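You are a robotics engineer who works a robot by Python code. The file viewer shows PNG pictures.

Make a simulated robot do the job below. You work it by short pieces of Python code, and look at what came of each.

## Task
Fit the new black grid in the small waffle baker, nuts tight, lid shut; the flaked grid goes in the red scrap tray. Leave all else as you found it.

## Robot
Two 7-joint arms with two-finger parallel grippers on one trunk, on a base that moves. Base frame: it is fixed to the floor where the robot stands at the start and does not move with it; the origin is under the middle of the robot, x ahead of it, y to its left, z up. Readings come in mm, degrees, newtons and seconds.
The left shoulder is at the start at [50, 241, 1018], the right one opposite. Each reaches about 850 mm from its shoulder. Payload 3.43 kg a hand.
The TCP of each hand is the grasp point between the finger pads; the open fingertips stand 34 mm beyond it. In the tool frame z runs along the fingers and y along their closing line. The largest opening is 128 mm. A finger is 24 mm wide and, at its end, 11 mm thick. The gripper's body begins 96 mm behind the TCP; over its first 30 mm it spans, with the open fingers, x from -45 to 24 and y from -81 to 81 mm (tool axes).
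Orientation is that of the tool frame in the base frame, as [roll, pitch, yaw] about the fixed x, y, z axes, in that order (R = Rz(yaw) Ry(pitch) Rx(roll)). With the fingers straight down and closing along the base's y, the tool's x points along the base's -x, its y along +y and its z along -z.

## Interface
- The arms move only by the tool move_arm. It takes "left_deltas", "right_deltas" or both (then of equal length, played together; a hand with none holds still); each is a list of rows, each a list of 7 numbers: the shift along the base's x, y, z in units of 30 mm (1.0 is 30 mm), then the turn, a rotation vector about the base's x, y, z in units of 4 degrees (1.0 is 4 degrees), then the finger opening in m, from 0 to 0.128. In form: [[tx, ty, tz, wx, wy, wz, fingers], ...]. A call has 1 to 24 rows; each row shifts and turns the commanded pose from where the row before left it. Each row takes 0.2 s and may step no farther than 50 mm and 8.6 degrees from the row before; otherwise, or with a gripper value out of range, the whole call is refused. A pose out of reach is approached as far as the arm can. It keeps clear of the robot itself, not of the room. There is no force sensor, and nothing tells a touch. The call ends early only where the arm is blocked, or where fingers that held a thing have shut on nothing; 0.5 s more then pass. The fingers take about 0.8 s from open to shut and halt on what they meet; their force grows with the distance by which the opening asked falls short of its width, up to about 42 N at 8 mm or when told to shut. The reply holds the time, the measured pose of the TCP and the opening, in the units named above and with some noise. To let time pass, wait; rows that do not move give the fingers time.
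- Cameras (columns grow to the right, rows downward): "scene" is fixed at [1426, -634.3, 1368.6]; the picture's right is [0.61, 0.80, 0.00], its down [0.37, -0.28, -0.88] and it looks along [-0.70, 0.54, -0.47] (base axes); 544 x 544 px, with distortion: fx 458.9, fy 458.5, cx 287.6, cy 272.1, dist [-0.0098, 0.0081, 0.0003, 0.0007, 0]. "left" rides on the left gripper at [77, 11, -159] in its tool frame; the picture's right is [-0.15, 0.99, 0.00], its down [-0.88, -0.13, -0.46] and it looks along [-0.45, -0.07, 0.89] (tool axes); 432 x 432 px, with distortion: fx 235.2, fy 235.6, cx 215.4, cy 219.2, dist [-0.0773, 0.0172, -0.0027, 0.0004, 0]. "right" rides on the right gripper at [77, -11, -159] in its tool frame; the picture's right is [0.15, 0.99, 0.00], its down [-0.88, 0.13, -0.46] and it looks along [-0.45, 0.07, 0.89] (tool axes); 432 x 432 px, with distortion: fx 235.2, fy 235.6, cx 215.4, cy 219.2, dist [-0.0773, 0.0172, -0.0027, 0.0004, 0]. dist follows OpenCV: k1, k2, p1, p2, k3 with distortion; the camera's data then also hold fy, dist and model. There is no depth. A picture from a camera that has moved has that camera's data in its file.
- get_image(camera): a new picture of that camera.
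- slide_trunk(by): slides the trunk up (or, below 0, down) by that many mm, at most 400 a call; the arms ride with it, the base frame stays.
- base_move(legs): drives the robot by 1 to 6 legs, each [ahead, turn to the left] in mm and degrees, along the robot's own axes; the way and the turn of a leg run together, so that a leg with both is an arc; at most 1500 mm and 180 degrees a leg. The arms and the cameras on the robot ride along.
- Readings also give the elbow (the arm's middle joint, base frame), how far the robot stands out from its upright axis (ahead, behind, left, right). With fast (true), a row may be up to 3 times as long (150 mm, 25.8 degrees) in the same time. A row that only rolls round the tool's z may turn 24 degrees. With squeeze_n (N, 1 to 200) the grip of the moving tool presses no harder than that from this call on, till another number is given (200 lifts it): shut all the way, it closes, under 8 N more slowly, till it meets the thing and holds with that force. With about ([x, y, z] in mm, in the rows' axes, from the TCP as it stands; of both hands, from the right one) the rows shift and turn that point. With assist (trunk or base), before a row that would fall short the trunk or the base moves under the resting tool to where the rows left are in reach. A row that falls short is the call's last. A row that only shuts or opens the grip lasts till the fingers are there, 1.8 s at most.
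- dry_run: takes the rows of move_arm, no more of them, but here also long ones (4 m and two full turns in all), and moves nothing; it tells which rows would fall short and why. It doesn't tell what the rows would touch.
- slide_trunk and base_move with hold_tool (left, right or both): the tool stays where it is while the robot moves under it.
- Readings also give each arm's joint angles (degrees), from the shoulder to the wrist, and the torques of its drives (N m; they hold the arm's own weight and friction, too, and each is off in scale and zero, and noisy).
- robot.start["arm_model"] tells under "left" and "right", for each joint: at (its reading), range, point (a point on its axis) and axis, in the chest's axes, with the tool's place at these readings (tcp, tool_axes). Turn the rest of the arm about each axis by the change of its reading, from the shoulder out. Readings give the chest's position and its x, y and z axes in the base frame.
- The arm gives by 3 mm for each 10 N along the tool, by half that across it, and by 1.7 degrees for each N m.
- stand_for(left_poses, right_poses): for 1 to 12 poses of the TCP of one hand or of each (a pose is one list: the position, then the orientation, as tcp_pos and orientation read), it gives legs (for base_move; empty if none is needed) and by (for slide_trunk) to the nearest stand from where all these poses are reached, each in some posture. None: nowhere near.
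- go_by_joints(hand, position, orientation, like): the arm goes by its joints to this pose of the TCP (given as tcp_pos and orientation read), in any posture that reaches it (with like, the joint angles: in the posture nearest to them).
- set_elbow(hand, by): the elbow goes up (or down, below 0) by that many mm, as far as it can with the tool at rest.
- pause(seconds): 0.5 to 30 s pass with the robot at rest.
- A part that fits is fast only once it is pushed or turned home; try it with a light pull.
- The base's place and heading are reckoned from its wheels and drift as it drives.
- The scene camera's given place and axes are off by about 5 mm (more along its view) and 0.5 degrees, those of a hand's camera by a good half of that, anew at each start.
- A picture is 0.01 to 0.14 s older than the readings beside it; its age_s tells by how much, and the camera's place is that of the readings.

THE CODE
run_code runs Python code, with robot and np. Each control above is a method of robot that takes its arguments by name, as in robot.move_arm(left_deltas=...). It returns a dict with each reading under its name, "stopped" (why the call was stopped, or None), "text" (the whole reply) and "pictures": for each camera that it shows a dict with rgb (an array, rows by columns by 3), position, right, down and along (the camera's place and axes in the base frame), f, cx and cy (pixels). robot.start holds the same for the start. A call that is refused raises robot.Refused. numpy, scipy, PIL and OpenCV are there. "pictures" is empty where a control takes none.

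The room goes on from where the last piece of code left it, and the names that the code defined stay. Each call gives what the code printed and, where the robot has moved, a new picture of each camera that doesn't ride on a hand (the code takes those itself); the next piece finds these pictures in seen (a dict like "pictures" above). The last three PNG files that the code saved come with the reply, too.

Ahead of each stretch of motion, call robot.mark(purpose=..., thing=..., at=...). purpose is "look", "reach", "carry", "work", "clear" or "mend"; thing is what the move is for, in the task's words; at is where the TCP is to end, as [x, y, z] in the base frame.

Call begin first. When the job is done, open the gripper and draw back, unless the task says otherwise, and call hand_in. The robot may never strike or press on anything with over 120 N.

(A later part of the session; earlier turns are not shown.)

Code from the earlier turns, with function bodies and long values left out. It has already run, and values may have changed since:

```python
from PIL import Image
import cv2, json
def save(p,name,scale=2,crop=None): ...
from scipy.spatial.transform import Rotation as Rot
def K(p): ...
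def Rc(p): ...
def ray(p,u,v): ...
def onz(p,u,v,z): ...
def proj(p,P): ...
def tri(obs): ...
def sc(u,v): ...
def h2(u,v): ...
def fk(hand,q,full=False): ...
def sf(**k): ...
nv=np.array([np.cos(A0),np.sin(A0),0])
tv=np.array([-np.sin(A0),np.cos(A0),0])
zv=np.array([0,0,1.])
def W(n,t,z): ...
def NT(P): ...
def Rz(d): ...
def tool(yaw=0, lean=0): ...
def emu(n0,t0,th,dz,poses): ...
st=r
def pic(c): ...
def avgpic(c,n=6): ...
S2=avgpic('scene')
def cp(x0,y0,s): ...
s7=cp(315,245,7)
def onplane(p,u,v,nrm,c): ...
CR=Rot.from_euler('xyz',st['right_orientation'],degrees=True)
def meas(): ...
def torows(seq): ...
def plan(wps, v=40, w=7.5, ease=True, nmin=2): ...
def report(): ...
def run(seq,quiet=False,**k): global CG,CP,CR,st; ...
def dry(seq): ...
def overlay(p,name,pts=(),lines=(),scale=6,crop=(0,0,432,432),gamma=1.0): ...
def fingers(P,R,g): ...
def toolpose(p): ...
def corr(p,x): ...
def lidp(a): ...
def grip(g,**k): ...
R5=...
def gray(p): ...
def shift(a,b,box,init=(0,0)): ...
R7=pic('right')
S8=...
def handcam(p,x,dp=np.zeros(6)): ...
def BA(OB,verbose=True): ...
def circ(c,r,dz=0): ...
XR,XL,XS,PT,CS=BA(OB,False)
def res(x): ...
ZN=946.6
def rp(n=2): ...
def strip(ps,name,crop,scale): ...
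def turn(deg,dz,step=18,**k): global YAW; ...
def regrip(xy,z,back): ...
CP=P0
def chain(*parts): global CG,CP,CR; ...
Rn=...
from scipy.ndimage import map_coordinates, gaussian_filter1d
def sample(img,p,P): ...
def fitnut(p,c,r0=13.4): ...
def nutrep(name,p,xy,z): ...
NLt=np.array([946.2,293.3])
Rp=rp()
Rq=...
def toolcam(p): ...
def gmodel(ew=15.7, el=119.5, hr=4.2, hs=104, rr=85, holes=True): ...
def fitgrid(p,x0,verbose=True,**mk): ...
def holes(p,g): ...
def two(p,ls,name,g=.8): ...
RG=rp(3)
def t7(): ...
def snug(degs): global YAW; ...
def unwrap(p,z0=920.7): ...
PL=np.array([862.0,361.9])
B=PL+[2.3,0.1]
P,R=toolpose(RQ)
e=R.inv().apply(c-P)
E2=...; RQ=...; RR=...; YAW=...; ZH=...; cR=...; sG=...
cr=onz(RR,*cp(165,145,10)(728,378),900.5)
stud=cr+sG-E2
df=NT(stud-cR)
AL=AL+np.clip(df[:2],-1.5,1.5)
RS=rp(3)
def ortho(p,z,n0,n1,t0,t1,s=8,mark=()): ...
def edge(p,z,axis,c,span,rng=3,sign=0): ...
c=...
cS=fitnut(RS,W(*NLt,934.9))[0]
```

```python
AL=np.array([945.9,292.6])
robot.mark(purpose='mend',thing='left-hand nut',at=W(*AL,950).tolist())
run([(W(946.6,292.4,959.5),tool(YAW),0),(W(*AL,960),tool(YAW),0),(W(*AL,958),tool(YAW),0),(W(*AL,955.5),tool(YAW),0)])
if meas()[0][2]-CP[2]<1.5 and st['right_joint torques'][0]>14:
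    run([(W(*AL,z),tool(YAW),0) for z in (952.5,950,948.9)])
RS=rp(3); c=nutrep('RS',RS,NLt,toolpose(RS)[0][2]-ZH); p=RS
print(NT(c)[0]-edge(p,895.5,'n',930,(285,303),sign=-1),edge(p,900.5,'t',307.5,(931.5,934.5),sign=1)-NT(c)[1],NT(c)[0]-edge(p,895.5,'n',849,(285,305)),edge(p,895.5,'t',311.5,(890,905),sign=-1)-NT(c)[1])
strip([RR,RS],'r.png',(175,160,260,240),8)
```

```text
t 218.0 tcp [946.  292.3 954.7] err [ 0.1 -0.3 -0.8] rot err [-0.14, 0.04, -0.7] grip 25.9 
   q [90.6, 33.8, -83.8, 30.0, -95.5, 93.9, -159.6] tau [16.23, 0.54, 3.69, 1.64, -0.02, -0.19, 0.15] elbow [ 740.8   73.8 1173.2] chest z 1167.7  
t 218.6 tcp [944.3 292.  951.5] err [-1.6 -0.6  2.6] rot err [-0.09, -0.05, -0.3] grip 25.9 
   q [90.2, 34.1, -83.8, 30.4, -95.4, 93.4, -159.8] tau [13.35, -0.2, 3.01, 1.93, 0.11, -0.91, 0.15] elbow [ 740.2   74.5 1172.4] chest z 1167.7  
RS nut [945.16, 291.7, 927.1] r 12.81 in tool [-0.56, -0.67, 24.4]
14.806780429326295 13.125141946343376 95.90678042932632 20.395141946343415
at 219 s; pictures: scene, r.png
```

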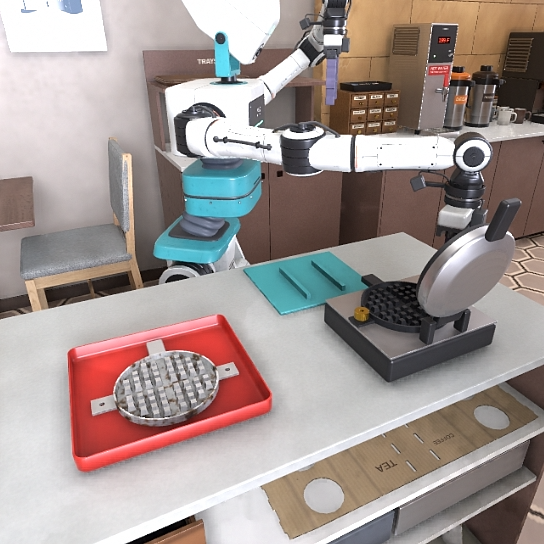

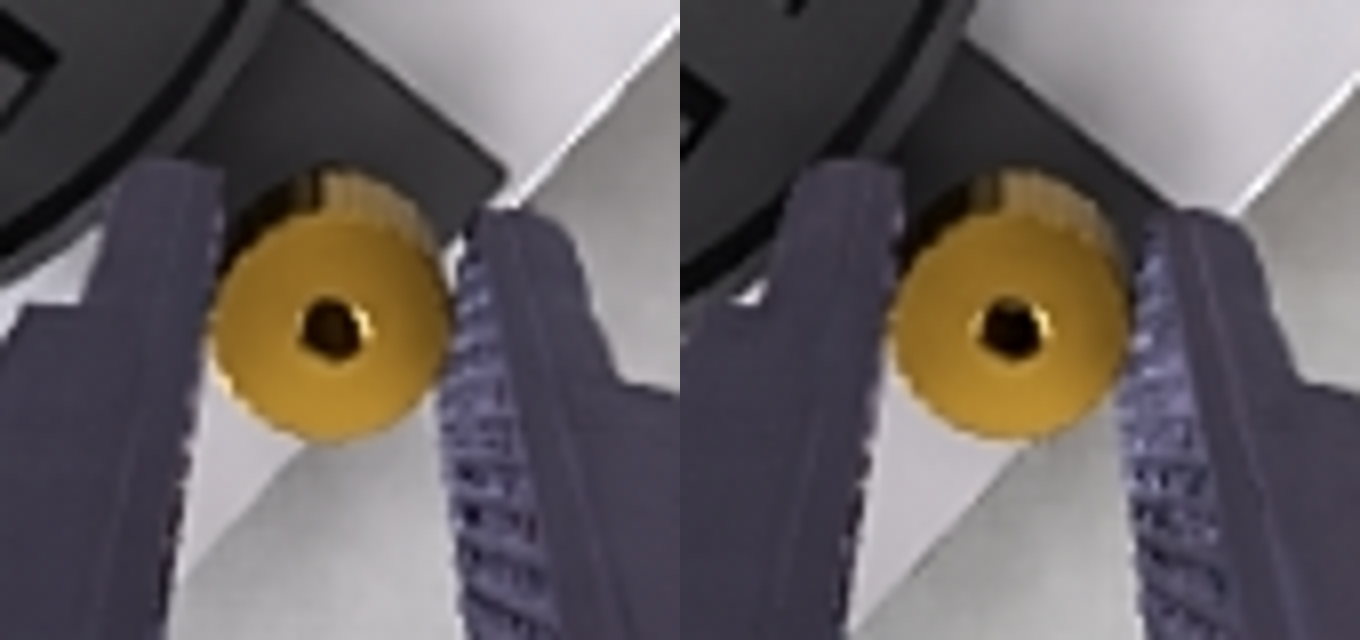

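```python
robot.mark(purpose='work',thing='left-hand nut',at=W(*NLt,ZN).tolist())
AL2=np.array([946.5,293.0]); n=18; w=np.ones(n); w[0]=w[-1]=.5; u=np.cumsum(w)/w.sum()
run([(W(*AL2,948.9-1.25*x)+tool(31-323*x).apply([0.6,0,0]),tool(31-323*x),0) for x in u]); YAW=-292; TOT=323
P=CP.copy(); run([(P+zv*3.2,CR,0),(P+zv*5.8,CR,0)])
RT=rp(3); nutrep('RT',RT,NLt,toolpose(RT)[0][2]-ZH); strip([Rp,RT],'r.png',(175,160,260,240),8)
```

```text
t 222.6 tcp [944.9 291.8 950.3] err [-1.4 -0.6  2.6] rot err [-0.19, 0.08, -0.2] grip 25.9 
   q [88.8, 33.7, -79.0, 29.8, -99.6, 94.4, 162.5] tau [12.96, -1.13, 2.76, 1.82, 0.1, -0.9, 0.18] elbow [ 739.5   72.  1164.1] chest z 1167.6  
t 223.1 tcp [944.8 291.9 950.3] err [-1.4 -0.5 -3.1] rot err [-0.28, 0.11, -0.2] grip 25.9 
   q [88.9, 33.8, -79.0, 30.2, -99.6, 94.6, 162.8] tau [18.98, 0.15, 3.89, 2.33, -0.14, -0.74, 0.17] elbow [ 739.3   72.9 1166.1] chest z 1167.7  
RT nut [945.52, 292.3, 925.9] r 12.66 in tool [-0.73, -0.48, 24.4]
at 223 s; pictures: scene, r.png
```

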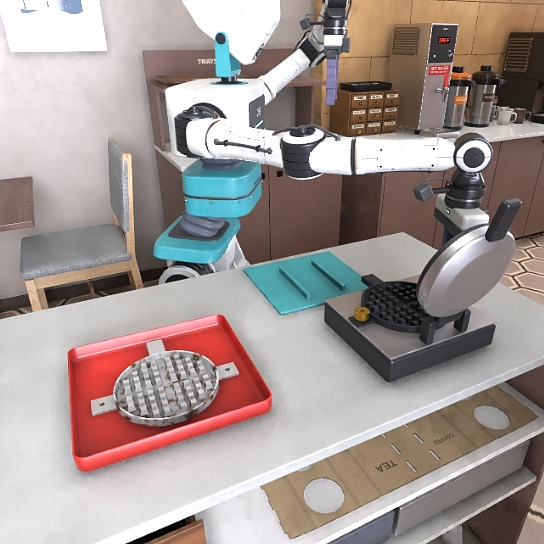

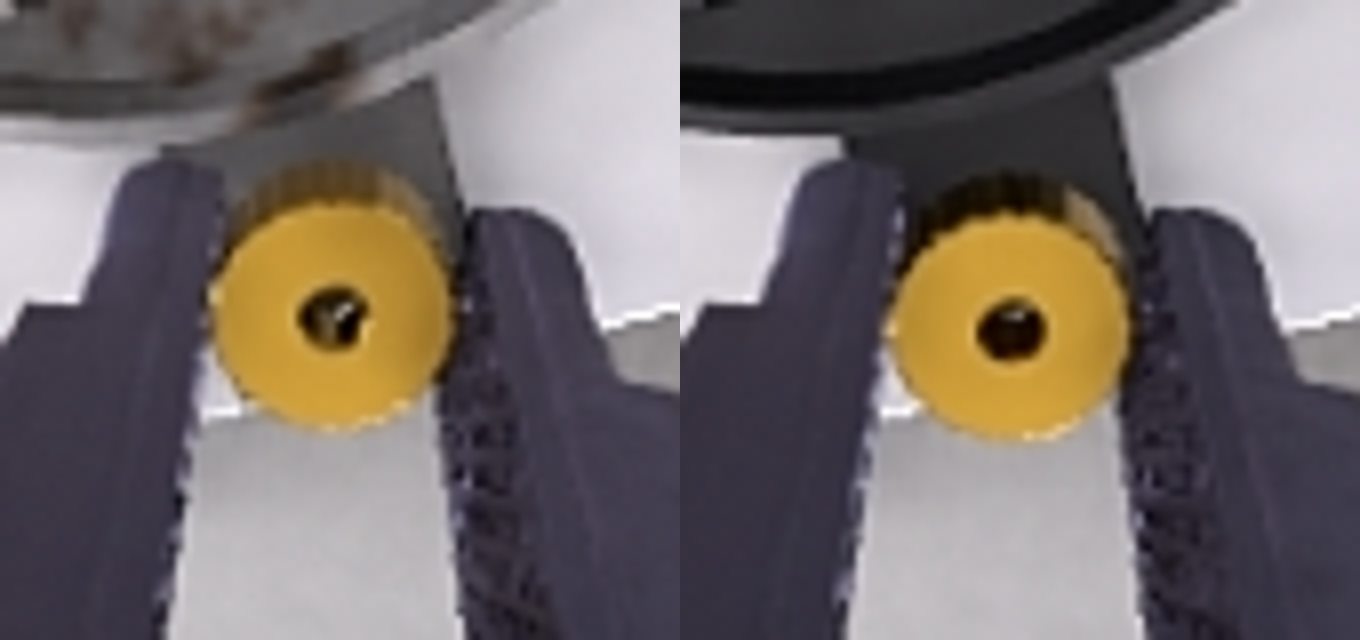

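```python
A=np.array([946.7,293.2]); good=True
for z in (949.8,949.0,948.4):
    regrip(A,z,323)
    if not 24<st['right_grip_width']<28 or not turn(-323,-1.35,step=22): good=False; break
    TOT+=323; print('TOTAL',TOT,'tau7',t7())
    if t7()>0.45: good=False; break
if good:
    regrip(A,947.8,323)
    turn(-140,-0.55,step=18); TOT+=140; print('TOTAL',TOT,'tau7',t7())
    for i in range(3):
        snug([6,12,17,20,22]); TOT+=22; print('TOTAL',TOT,'tau7',t7())
        if t7()>0.5: break
RU=rp(3); strip([Rp,RU],'r.png',(175,160,260,240),8); print(YAW)
```

```text
open 37.7
t 228.1 tcp [946.7 293.  948.8] err [-0.  -0.2 -1. ] rot err [-0.15, 0.26, -0.2] grip 25.4 
   q [90.2, 32.9, -84.1, 28.0, -95.2, 93.2, -161.2] tau [15.8, -0.56, 3.29, 2.39, 0.43, 0.13, 0.18] elbow [ 736.3   78.7 1171.8] chest z 1167.9  
t 231.7 tcp [946.8 294.5 948. ] err [ 0.1  1.3 -0.4] rot err [-0.13, -0.05, -0.3] grip 25.4 
   q [88.9, 32.9, -79.6, 28.4, -99.1, 94.0, 162.2] tau [14.67, -0.24, 2.91, 2.31, 0.18, 0.21, 0.18] elbow [ 736.8   78.9 1166.1] chest z 1168.0  
TOTAL 646 tau7 0.18
open 38.5
t 236.7 tcp [947.2 292.1 949.3] err [ 0.5 -1.1  0.3] rot err [0.09, 0.05, -0.1] grip 25.5 
   q [90.2, 33.5, -84.3, 29.1, -94.9, 92.9, -160.6] tau [16.02, 0.29, 3.16, 1.22, -0.11, -0.05, 0.17] elbow [ 736.9   74.4 1168.3] chest z 1168.0  
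t 240.3 tcp [946.5 292.5 946.8] err [-0.2 -0.7 -0.9] rot err [0.09, -0.04, -0.5] grip 25.5 
   q [88.9, 33.5, -79.9, 29.4, -98.7, 93.8, 162.7] tau [13.64, 0.47, 2.73, 2.13, 0.06, 0.07, 0.2] elbow [ 739.5   75.2 1167.9] chest z 1168.0  
TOTAL 969 tau7 0.2
open 38.2
t 245.4 tcp [946.3 295.2 946.8] err [-0.4  2.  -1.6] rot err [0.14, -0.03, -0.5] grip 26.0 
   q [90.0, 33.7, -84.4, 29.5, -94.8, 92.6, -160.2] tau [16.28, -0.11, 3.28, 1.3, 0.06, -0.09, 0.09] elbow [ 740.6   74.7 1169.5] chest z 1168.0  
t 249.0 tcp [946.3 294.3 945.5] err [-0.4  1.1 -1.5] rot err [0.22, 0.02, -0.2] grip 26.0 
   q [88.8, 33.4, -79.9, 29.2, -98.6, 93.6, 162.4] tau [15.39, 0.09, 3.41, 2.06, 0.19, 0.14, 0.17] elbow [ 735.7   77.1 1166.4] chest z 1167.9  
TOTAL 1292 tau7 0.17
open 37.6
t 254.1 tcp [945.3 293.2 945.1] err [-1.4  0.  -2.7] rot err [-0.1, 0.17, -0.2] grip 25.9 
   q [90.0, 33.2, -84.5, 28.7, -94.8, 92.7, -160.9] tau [16.38, 0.06, 3.44, 2.17, 0.31, -0.2, 0.14] elbow [ 738.4   74.1 1169.5] chest z 1168.0  
t 256.3 tcp [946.2 292.5 947.4] err [-0.5 -0.7  0.1] rot err [-0.19, 0.07, -0.3] grip 25.9 
   q [89.5, 33.3, -82.9, 28.9, -96.2, 93.1, -20.6] tau [16.65, -1.06, 3.75, 1.9, 0.17, -0.82, 0.2] elbow [ 739.7   76.2 1168.7] chest z 1168.0  
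TOTAL 1432 tau7 0.2
t 257.5 tcp [946.  292.6 947.4] err [-0.7 -0.6  0.1] rot err [-0.08, 0.07, 0.0] grip 25.9 
   q [89.4, 33.7, -82.6, 29.7, -96.4, 93.2, 1.4] tau [16.0, -0.18, 3.58, 1.76, 0.21, -0.28, 0.36] elbow [ 738.5   72.1 1167.5] chest z 1167.9  
TOTAL 1454 tau7 0.36
t 258.8 tcp [946.2 292.9 947.4] err [-0.5 -0.3  0.1] rot err [-0.18, -0.09, 0.4] grip 25.2 
   q [89.4, 33.3, -82.4, 29.1, -96.8, 93.2, 22.9] tau [16.29, -0.51, 3.47, 1.6, 0.23, -0.19, 0.47] elbow [ 740.5   78.1 1168.1] chest z 1168.0  
TOTAL 1476 tau7 0.47
t 260.0 tcp [945.8 292.8 947.3] err [-0.9 -0.4  0. ] rot err [-0.09, -0.11, 0.6] grip 25.6 
   q [89.3, 33.6, -82.0, 29.7, -97.1, 93.3, 45.1] tau [14.83, -0.04, 3.35, 1.95, 0.36, -0.05, 0.59] elbow [ 740.3   79.  1166.8] chest z 1168.0  
TOTAL 1498 tau7 0.59
-175
at 260 s; pictures: scene, r.png
```

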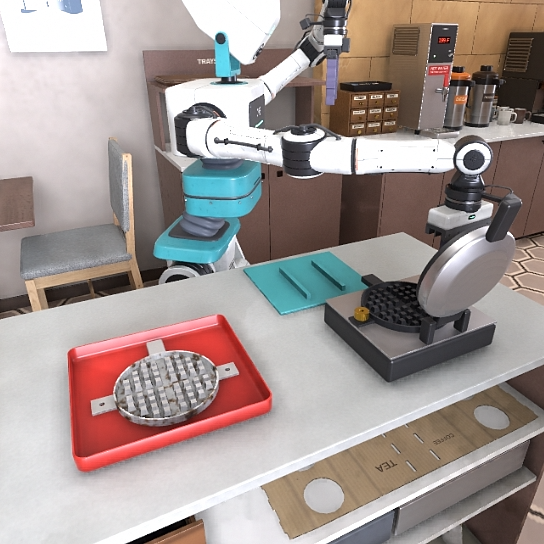

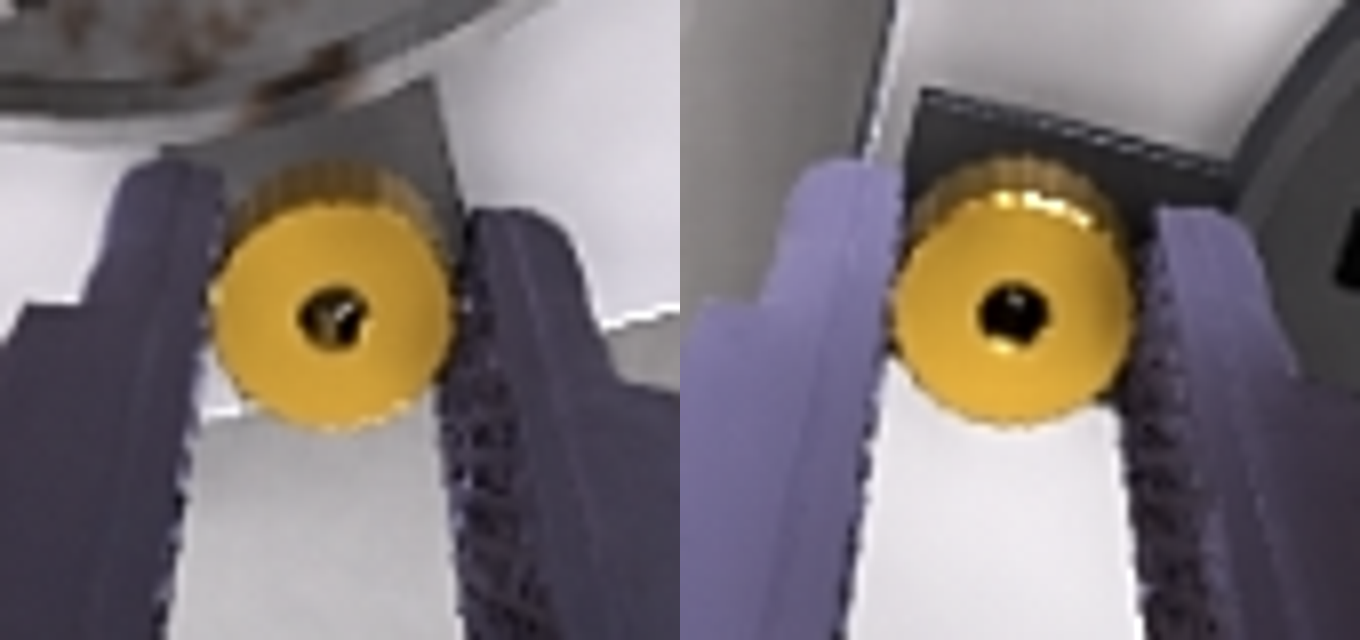

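```python
snug([6,12,18,22,24]); print('tau7',t7())
SQ=avgpic('scene',5); strip([S8,SQ],'s.png',(465,185,530,255),10)
sh=shift(S8,SQ,(492,203,512,222),(4,2)); print(sh)
```

```text
t 261.2 tcp [946.5 293.  947.2] err [-0.2 -0.2 -0. ] rot err [-0.25, 0.19, 0.3] grip 25.2 
   q [89.3, 32.9, -81.7, 28.2, -97.4, 93.4, 68.4] tau [16.94, -0.81, 3.62, 1.73, 0.24, -0.58, 0.56] elbow [ 738.7   79.3 1169.6] chest z 1167.9  
tau7 0.56
[5.9, 5.21, 0.96]
at 261 s; pictures: scene, s.png
```

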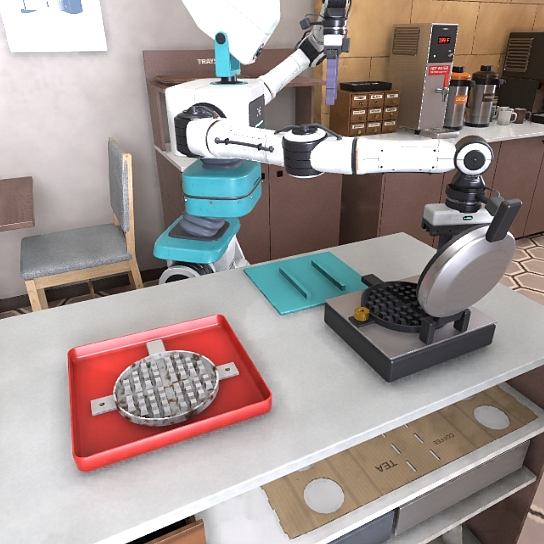

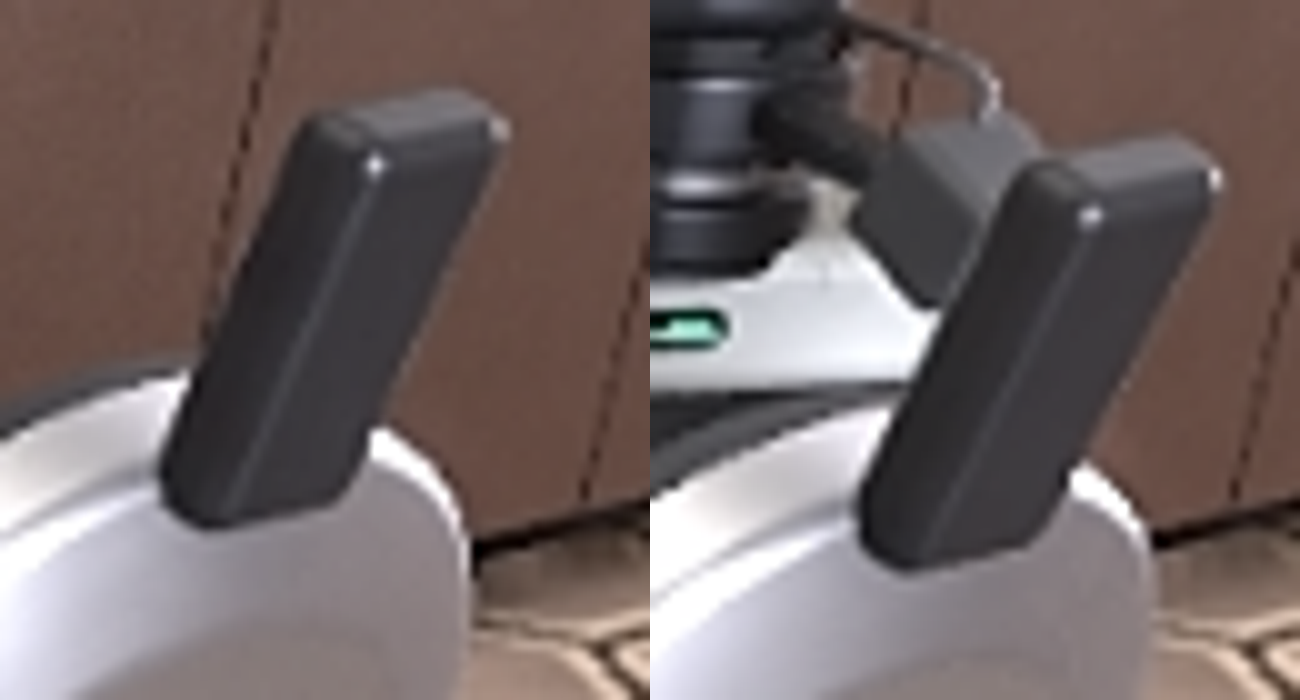

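```python
Sc=corr(S2,XS); k10=cp(465,185,10)
def hp(uv,t): return NT(onplane(Sc,*uv,tv,t))[[0,2]]
print('S8 end',hp(k10(375,163),175.5),hp(k10(500,127),203),'root',hp(k10(222,522),175.5))
print('SQ end',hp(k10(1091-650,215),175.5),hp(k10(1213-650,178),203),'root',hp(k10(918-650,567),175.5))
print('closed root',hp(s7(440,175),175.5),hp(s7(505,158),203),'end',hp(s7(312,88),175.5))
for n,p in (('R5',R5),('R7',R7)):
    q=handcam(p,XR); print(n,NT(toolpose(p)[0]),'under end',NT(onplane(q,*h2(391,440),tv,174)),NT(onplane(q,*h2(476,452),tv,205.5)))
print('tri end',[NT(tri([(handcam(R7,XR),*h2(432,452)),(Sc,*k10(392,102))])[0])])
save(R7,'r.png',5,(150,120,290,260)); overlay(Rn,'r2.png',lines=[np.array([W(1044,t,931) for t in (140,240)])],scale=6,crop=(0,0,150,170),gamma=.6)
```

```text
S8 end [1116.4 1165.6] [1114.  1165.8] root [1104.5 1108. ]
SQ end [1128.2 1161.8] [1125.3 1161.8] root [1113.6 1104.5]
closed root [869.  947.5] [863.9 944.2] end [805.4 948. ]
R5 [1064.2  189.4 1165.7] under end [1070.   174.  1171.3] [1061.6  205.5 1175.2]
R7 [1112.5  189.4 1154.1] under end [1119.8  174.  1159. ] [1109.7  205.5 1163.7]
tri end [array([1105.7,  189.6, 1168.3])]
at 261 s; pictures: r.png, r2.png
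```

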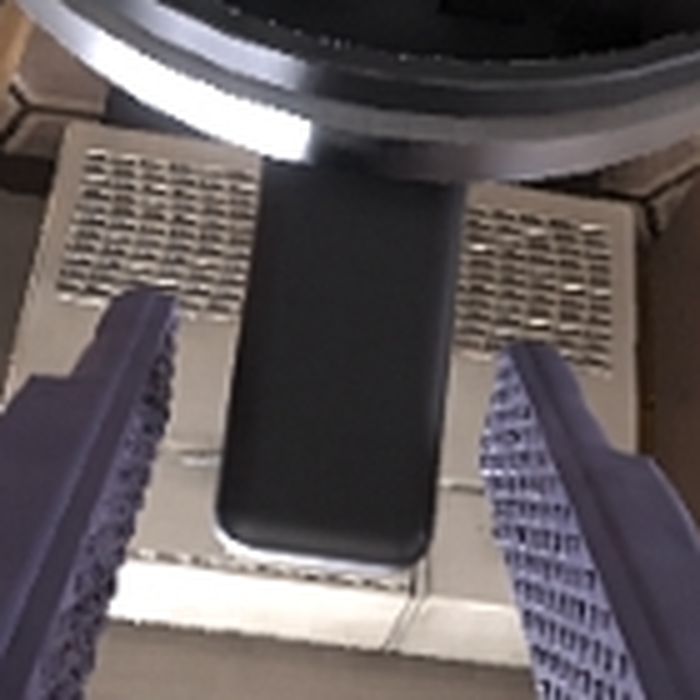

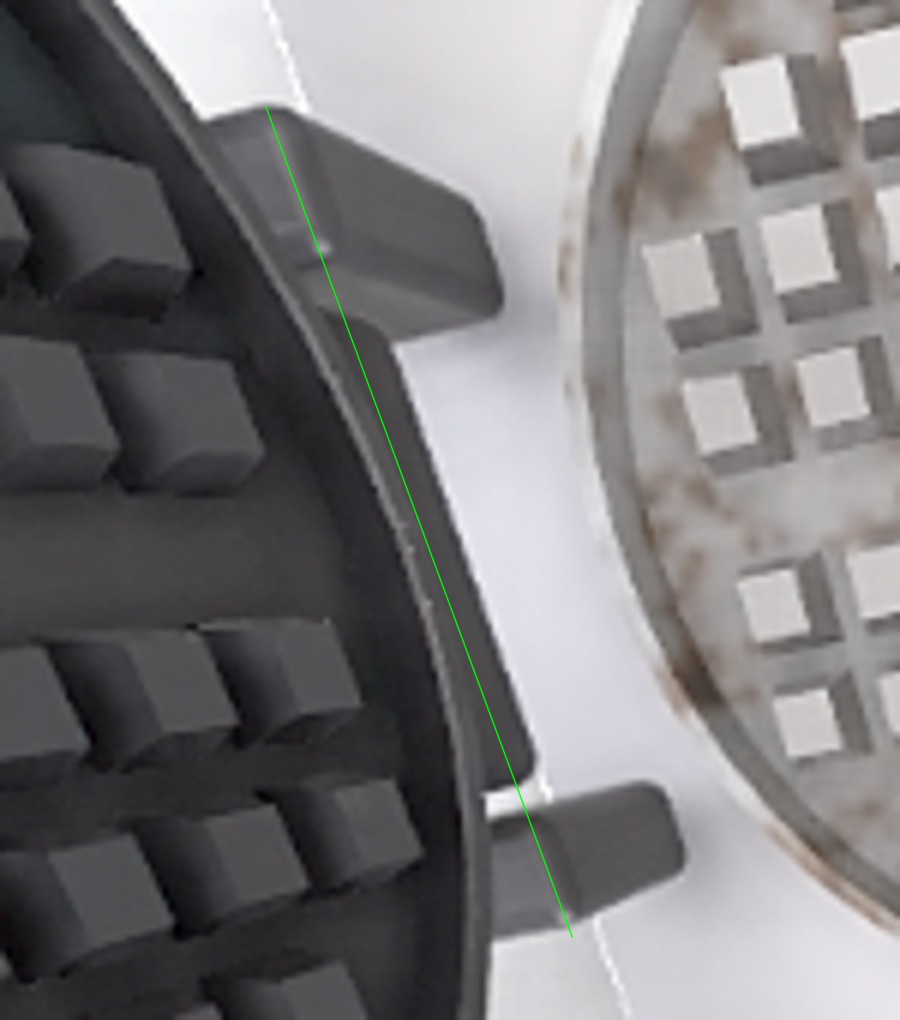

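```python
HG=W(1046,190,934); Hc=W(826,190,940.5)
def lp(a,lean,back=11): oo=tool(-180,lean); return HG+Rot.from_rotvec(tv*np.radians(a)).apply(Hc-HG)-oo.apply([0,0,1])*back,oo
robot.mark(purpose='clear',thing='left-hand nut',at=W(*NLt,985).tolist())
run([(CP,CR,42)]*2)
G1,o1=lp(106.3,40); d1=o1.apply([0,0,1])
seq=plan([(W(944,292,978),tool(YAW+2,2),44),(W(945,250,1090),tool(-190,16),52),(W(1000,200,1195),tool(-182,34),58),(G1-d1*60,o1,58)],w=7)
print(len(seq))
if dry(seq+[(G1,o1,58)]+[(*lp(a,40+15*(1-a/106)),0) for a in (90,70,50,30,15,0)]):
    robot.mark(purpose='reach',thing='waffle baker lid handle',at=G1.tolist())
    run(seq); RV=rp(3); SV=avgpic('scene',3)
    hb=[np.array([HG+Rot.from_rotvec(tv*np.radians(106.3)).apply(W(n,t,z)-HG) for n,t,z in ((865,174,932),(805,174,932),(805,206,932),(865,206,932))])]
    overlay(RV,'r.png',lines=hb,scale=3,crop=(0,0,432,290),gamma=.8); save(SV,'s.png',3,(284,100,544,400))
```

```text
t 261.9 tcp [946.8 294.9 945.5] err [ 0.1  1.7 -1.8] rot err [-0.19, 0.07, -0.2] grip 42.7 
   q [89.4, 32.5, -81.7, 27.4, -97.4, 93.4, 68.6] tau [16.54, -0.03, 2.92, 1.79, -0.09, -0.1, 0.19] elbow [ 737.    81.7 1164. ] chest z 1168.0  
11
every row is in reach
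t 264.6 tcp [1064.8  190.4 1195.9] err [-3.5  0.4 -1.8] rot err [-0.23, 0.2, -0.29] grip 57.3 
   q [114.0, 51.3, -89.5, 54.8, -122.0, 90.8, 51.1] tau [12.68, -3.41, 4.85, 1.39, -0.68, -0.66, 0.18] elbow [ 755.5  -34.1 1252.1] chest z 1167.2
at 265 s; pictures: scene, r.png, s.png
```

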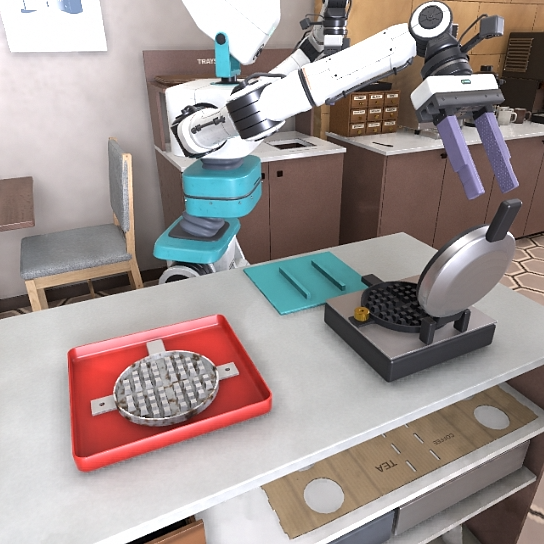

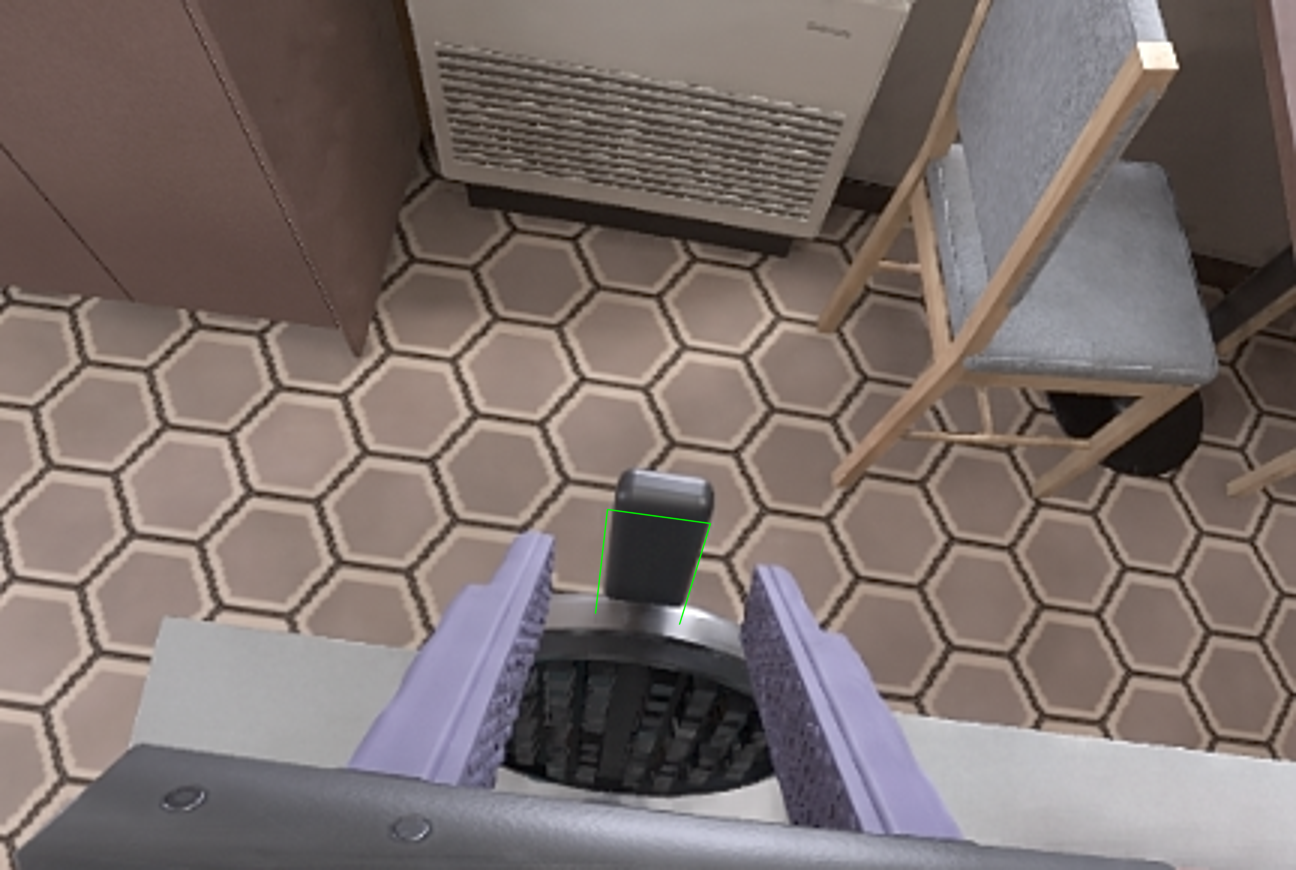

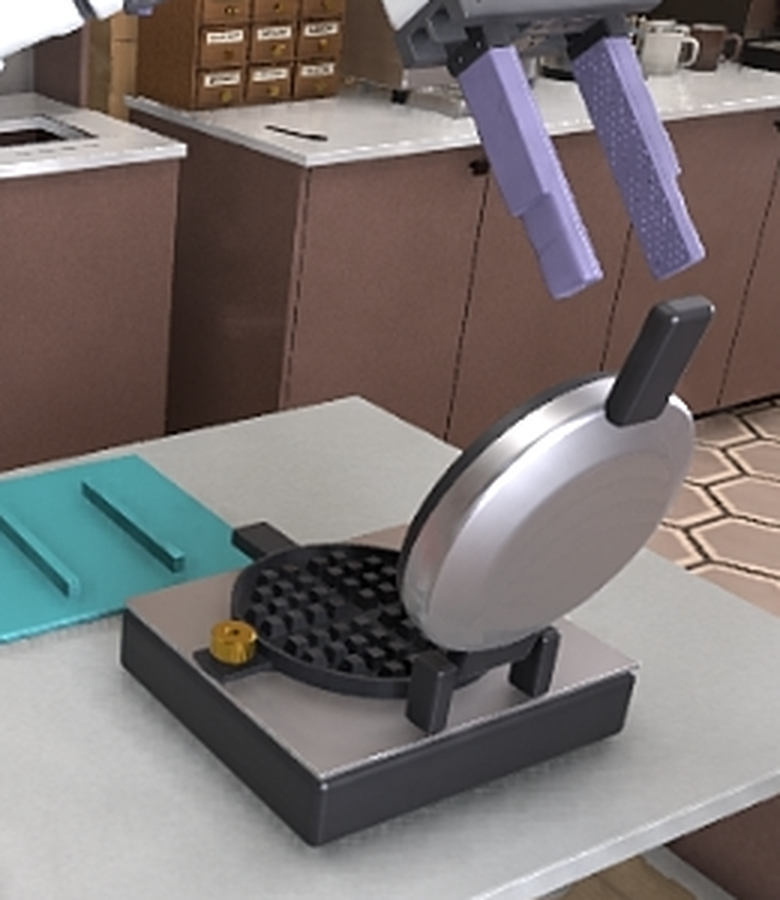

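```python
off=W(2,0,0.5)
def lq(a): p,oo=lp(a,40+15*(1-a/107)); return p+off,oo
run(plan([(*lq(107),50)],v=25)); grip(0,squeeze_n=20); RW=rp(1)
if 29<st['right_grip_width']<35:
    robot.mark(purpose='work',thing='waffle baker lid',at=lq(0)[0].tolist())
    run([(*lq(a),0) for a in (105,101,95,88,81,74,67,60,53,47,43)])
    RX=rp(1); strip([RW,RX],'r.png',(150,140,290,280),5); save(pic('scene'),'s.png',3,(284,100,544,400))
```

```text
t 266.0 tcp [1112.6  190.8 1150.1] err [ 1.1  0.8 -1.3] rot err [0.15, 0.3, -0.27] grip 50.4 
   q [108.2, 48.0, -89.5, 41.8, -121.4, 80.8, 46.0] tau [13.74, -3.23, 4.18, 1.73, -0.56, -0.7, 0.12] elbow [ 757.5   -6.1 1239.6] chest z 1167.2  
t 267.9 tcp [1113.2  189.3 1149.6] err [ 1.7 -0.7 -1.8] rot err [0.0, 0.2, -0.4] grip 31.9 
   q [108.2, 48.3, -89.5, 42.2, -121.5, 80.9, 46.1] tau [13.77, -4.08, 4.51, 2.92, 0.18, -0.76, 0.37] elbow [ 754.9   -6.5 1237.1] chest z 1167.2  
t 270.5 tcp [ 881.6  190.5 1092.2] err [-1.7  0.5 -4.3] rot err [-0.07, -0.33, -0.38] grip 32.0 
   q [105.5, 66.1, -92.9, 116.3, -129.1, 106.6, 94.6] tau [10.99, -3.4, 7.67, 0.28, -0.59, -0.54, 0.13] elbow [ 762.5 -101.6 1205.1] chest z 1167.3
at 270 s; pictures: scene, r.png, s.png
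```

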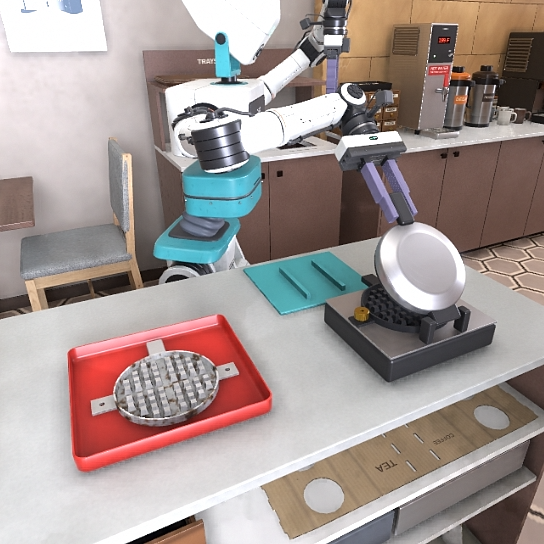

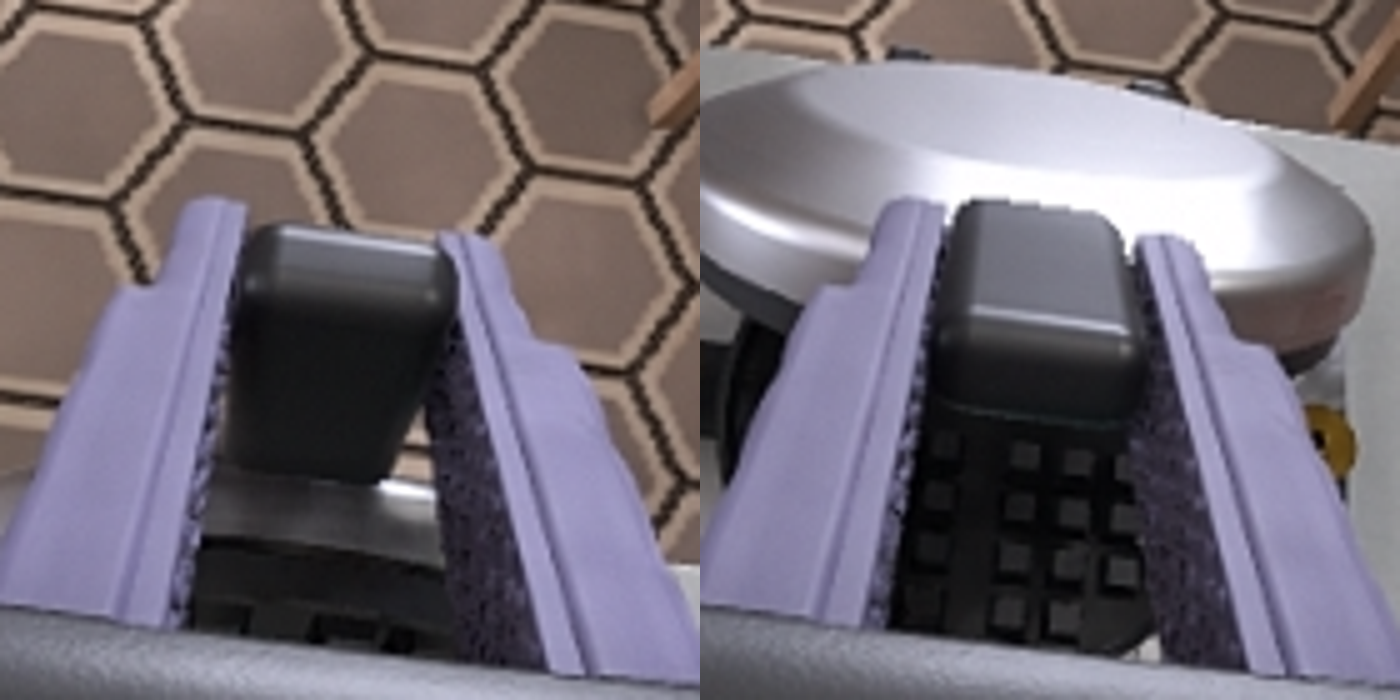

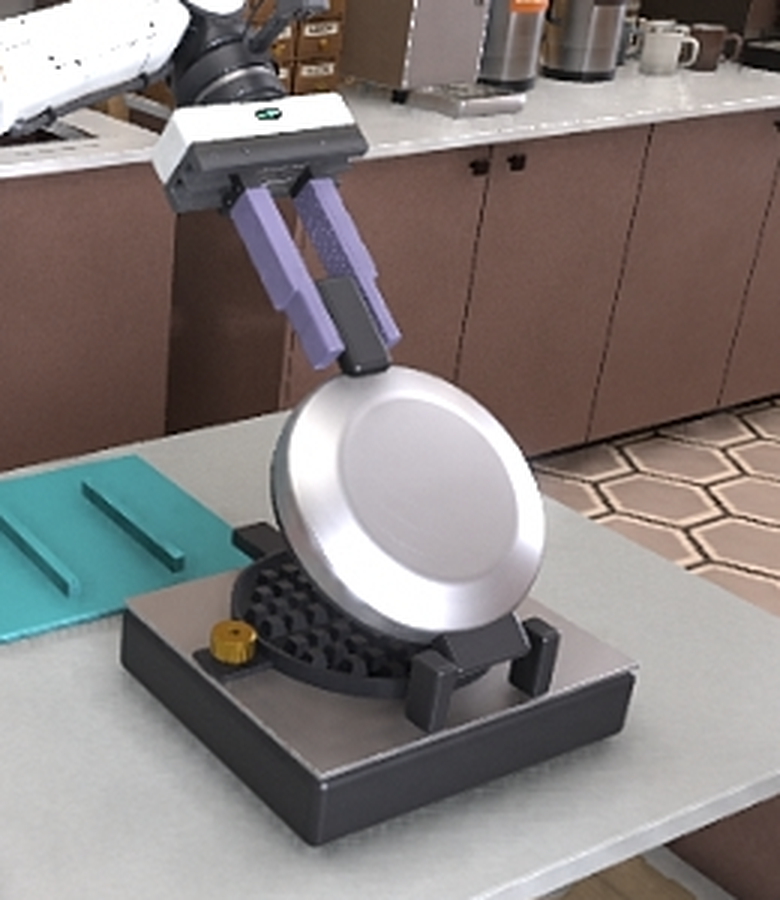

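```python
off=W(3,0,0)
run([(*lq(a),0) for a in (40,35,28,21,15,9.5,5,2,0.5,-0.5)])
RY=rp(3); SY=avgpic('scene',4); overlay(RY,'r.png',scale=3,crop=(0,0,432,290),gamma=.8); strip([S2,SY],'s.png',(345,245,480,350),5)
print(shift(S2,SY,(395,280,462,312)))
```

```text
t 273.0 tcp [815.2 190.4 944.8] err [-4.7  0.4 -0.1] rot err [-0.06, -0.53, -0.48] grip 32.0 
   q [88.0, 58.8, -106.7, 126.5, -147.7, 108.5, 122.7] tau [10.85, 1.23, 6.57, -0.34, -1.63, 0.24, 0.05] elbow [ 766.6  -58.  1155.3] chest z 1166.7  
[-0.24, -0.68, 0.99]
at 273 s; pictures: scene, r.png, s.png
```

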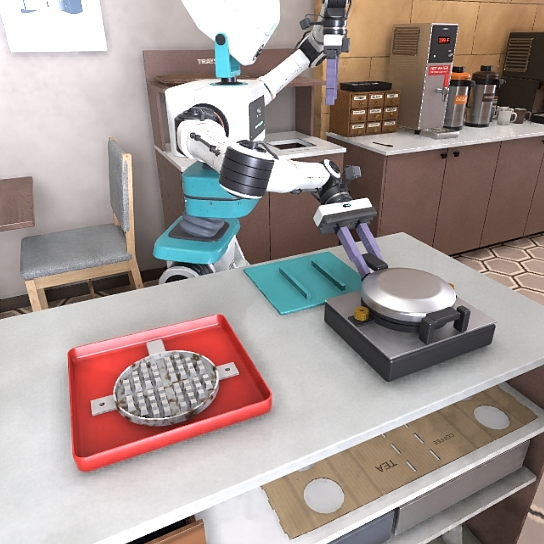

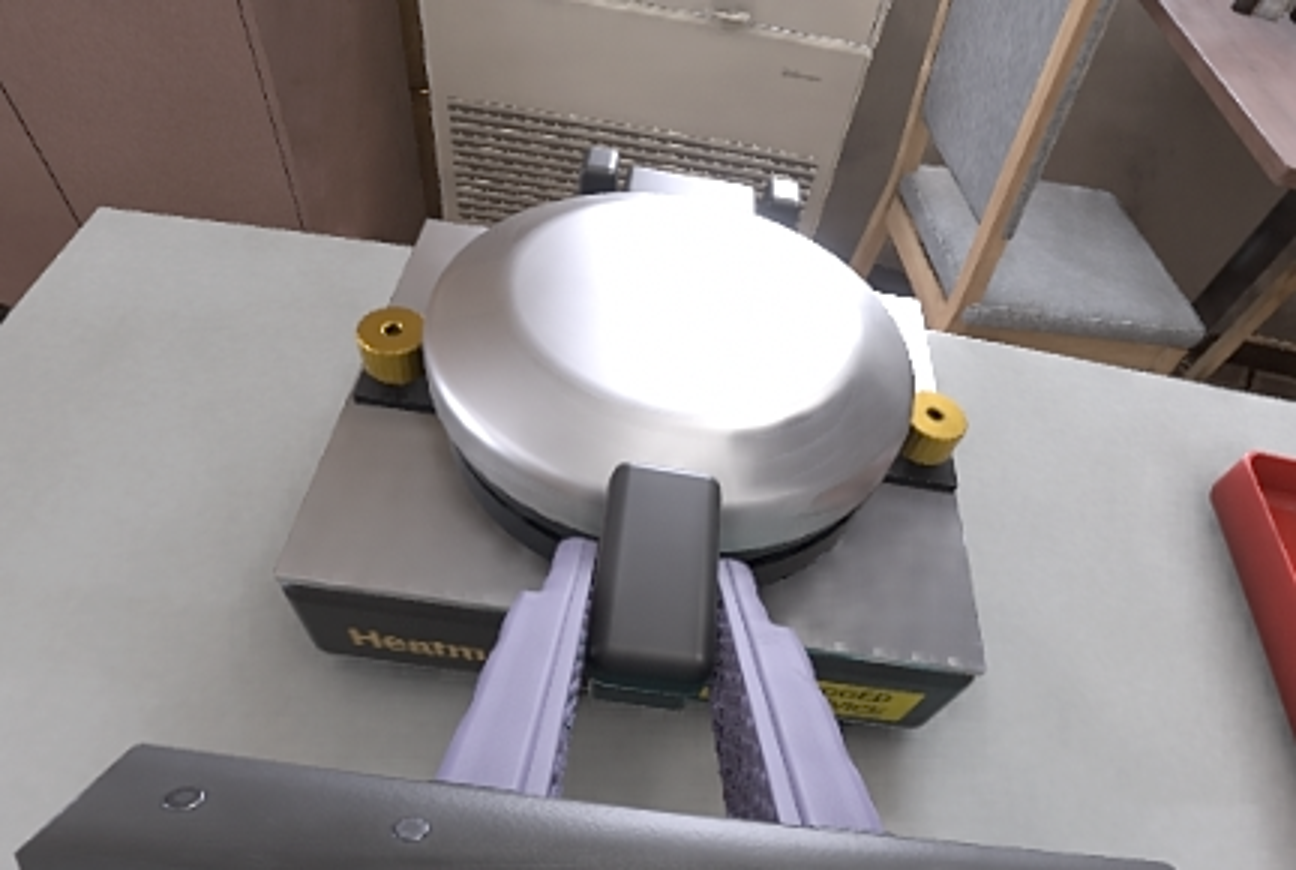

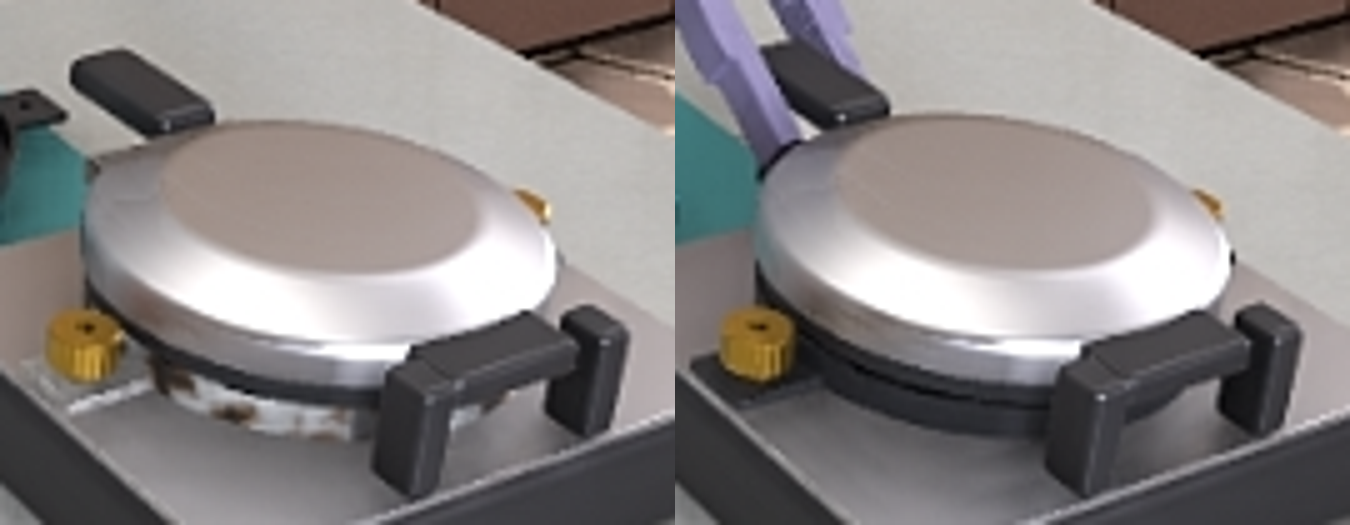

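```python
P=CP.copy(); run([(P+W(-2,0,-3.5),CR,0),(P+W(-3,0,-6),CR,0)])
S_=avgpic('scene',3); sh=shift(S2,S_,(395,280,462,312)); print(sh)
if abs(sh[1])<0.3:
    dd=CR.apply([0,0,1]); end=CP-dd*110+zv*75
    robot.mark(purpose='clear',thing='waffle baker lid',at=end.tolist())
    run([(CP,CR,60)]*2,squeeze_n=200)
    seq=plan([(CP-dd*55+zv*10,CR,75),(end,tool(-180,35),100)],v=35)
    if dry(seq): run(seq)
    SZ=avgpic('scene',4); RZ=rp(3); print('lid',shift(S2,SZ,(395,280,462,312)),'handle',shift(S2,SZ,(362,250,392,272)),'baker',shift(S2,SZ,(380,350,500,385)),'tray',shift(S2,SZ,(65,440,130,480)),'mat',shift(S2,SZ,(238,260,258,280)))
    overlay(RZ,'r.png',scale=3,crop=(0,0,432,290),gamma=.8); strip([S2,SZ],'s.png',(345,245,480,350),5)
```

```text
t 273.5 tcp [816.3 190.7 941.9] err [-0.7  0.7  3. ] rot err [-0.06, -0.63, -0.58] grip 31.5 
   q [87.4, 58.6, -106.8, 126.4, -148.3, 108.4, 123.0] tau [6.41, -0.71, 3.87, 2.28, 0.4, -1.13, 0.19] elbow [ 768.1  -59.8 1154.8] chest z 1166.9  
[-0.28, -0.47, 1.0]
at 274 s; pictures: scene
```

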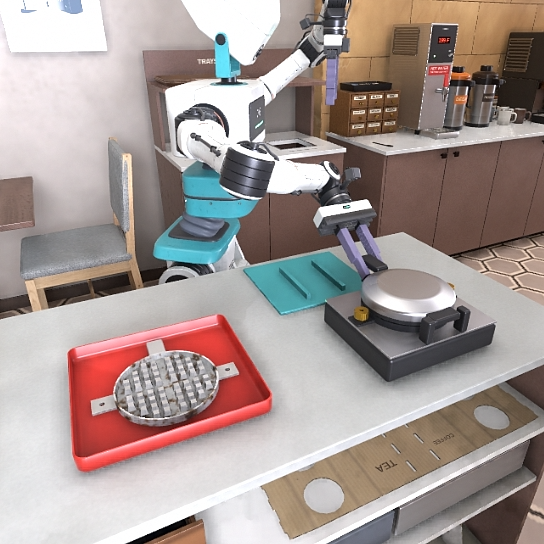

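```python
sh=shift(S2,S_,(395,262,445,305)); print(sh,shift(S2,SY,(395,262,445,305)))
if abs(sh[1])<0.3:
    dd=CR.apply([0,0,1]); end=CP-dd*110+zv*75
    robot.mark(purpose='clear',thing='waffle baker lid',at=end.tolist())
    run([(CP+zv*2,CR,60)]*3,squeeze_n=200)
    seq=plan([(CP-dd*55+zv*10,CR,75),(end,tool(-180,35),100)],v=35)
    if dry(seq): run(seq)
SZ=avgpic('scene',4); RZ=rp(3); print('lid',shift(S2,SZ,(395,262,445,305)),'handle',shift(S2,SZ,(362,250,392,268)),'baker',shift(S2,SZ,(380,350,500,385)),'tray',shift(S2,SZ,(65,440,130,480)),'mat',shift(S2,SZ,(238,260,258,280)))
overlay(RZ,'r.png',scale=3,crop=(0,0,432,290),gamma=.8); strip([S2,SZ],'s.png',(345,245,480,350),5)
```

```text
[-0.18, -0.25, 1.0] [0.05, -0.8, 1.0]
t 274.4 tcp [815.2 190.8 938.5] err [-1.7  0.8 -2.4] rot err [0.17, 0.17, -0.25] grip 60.1 
   q [87.4, 59.1, -106.6, 126.5, -148.0, 107.7, 122.8] tau [10.37, 0.97, 5.85, 1.72, -0.66, 0.31, 0.09] elbow [ 769.8  -60.6 1152.9] chest z 1167.0  
every row is in reach
t 276.4 tcp [ 723.7  189.5 1074.8] err [-3.  -0.5 -2.1] rot err [0.16, 0.1, -0.09] grip 99.9 
   q [128.7, 54.7, -111.0, 129.9, -95.4, 105.0, 122.2] tau [8.56, -2.54, 5.11, -1.22, -0.65, 0.29, 0.15] elbow [ 746.3  -66.9 1281.5] chest z 1167.8  
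lid [-0.29, -0.18, 1.0] handle [-0.02, -0.34, 1.0] baker [-0.43, -0.4, 1.0] tray [0.06, 0.0, 1.0] mat [-0.2, 0.05, 0.99]
at 276 s; pictures: scene, r.png, s.png
```

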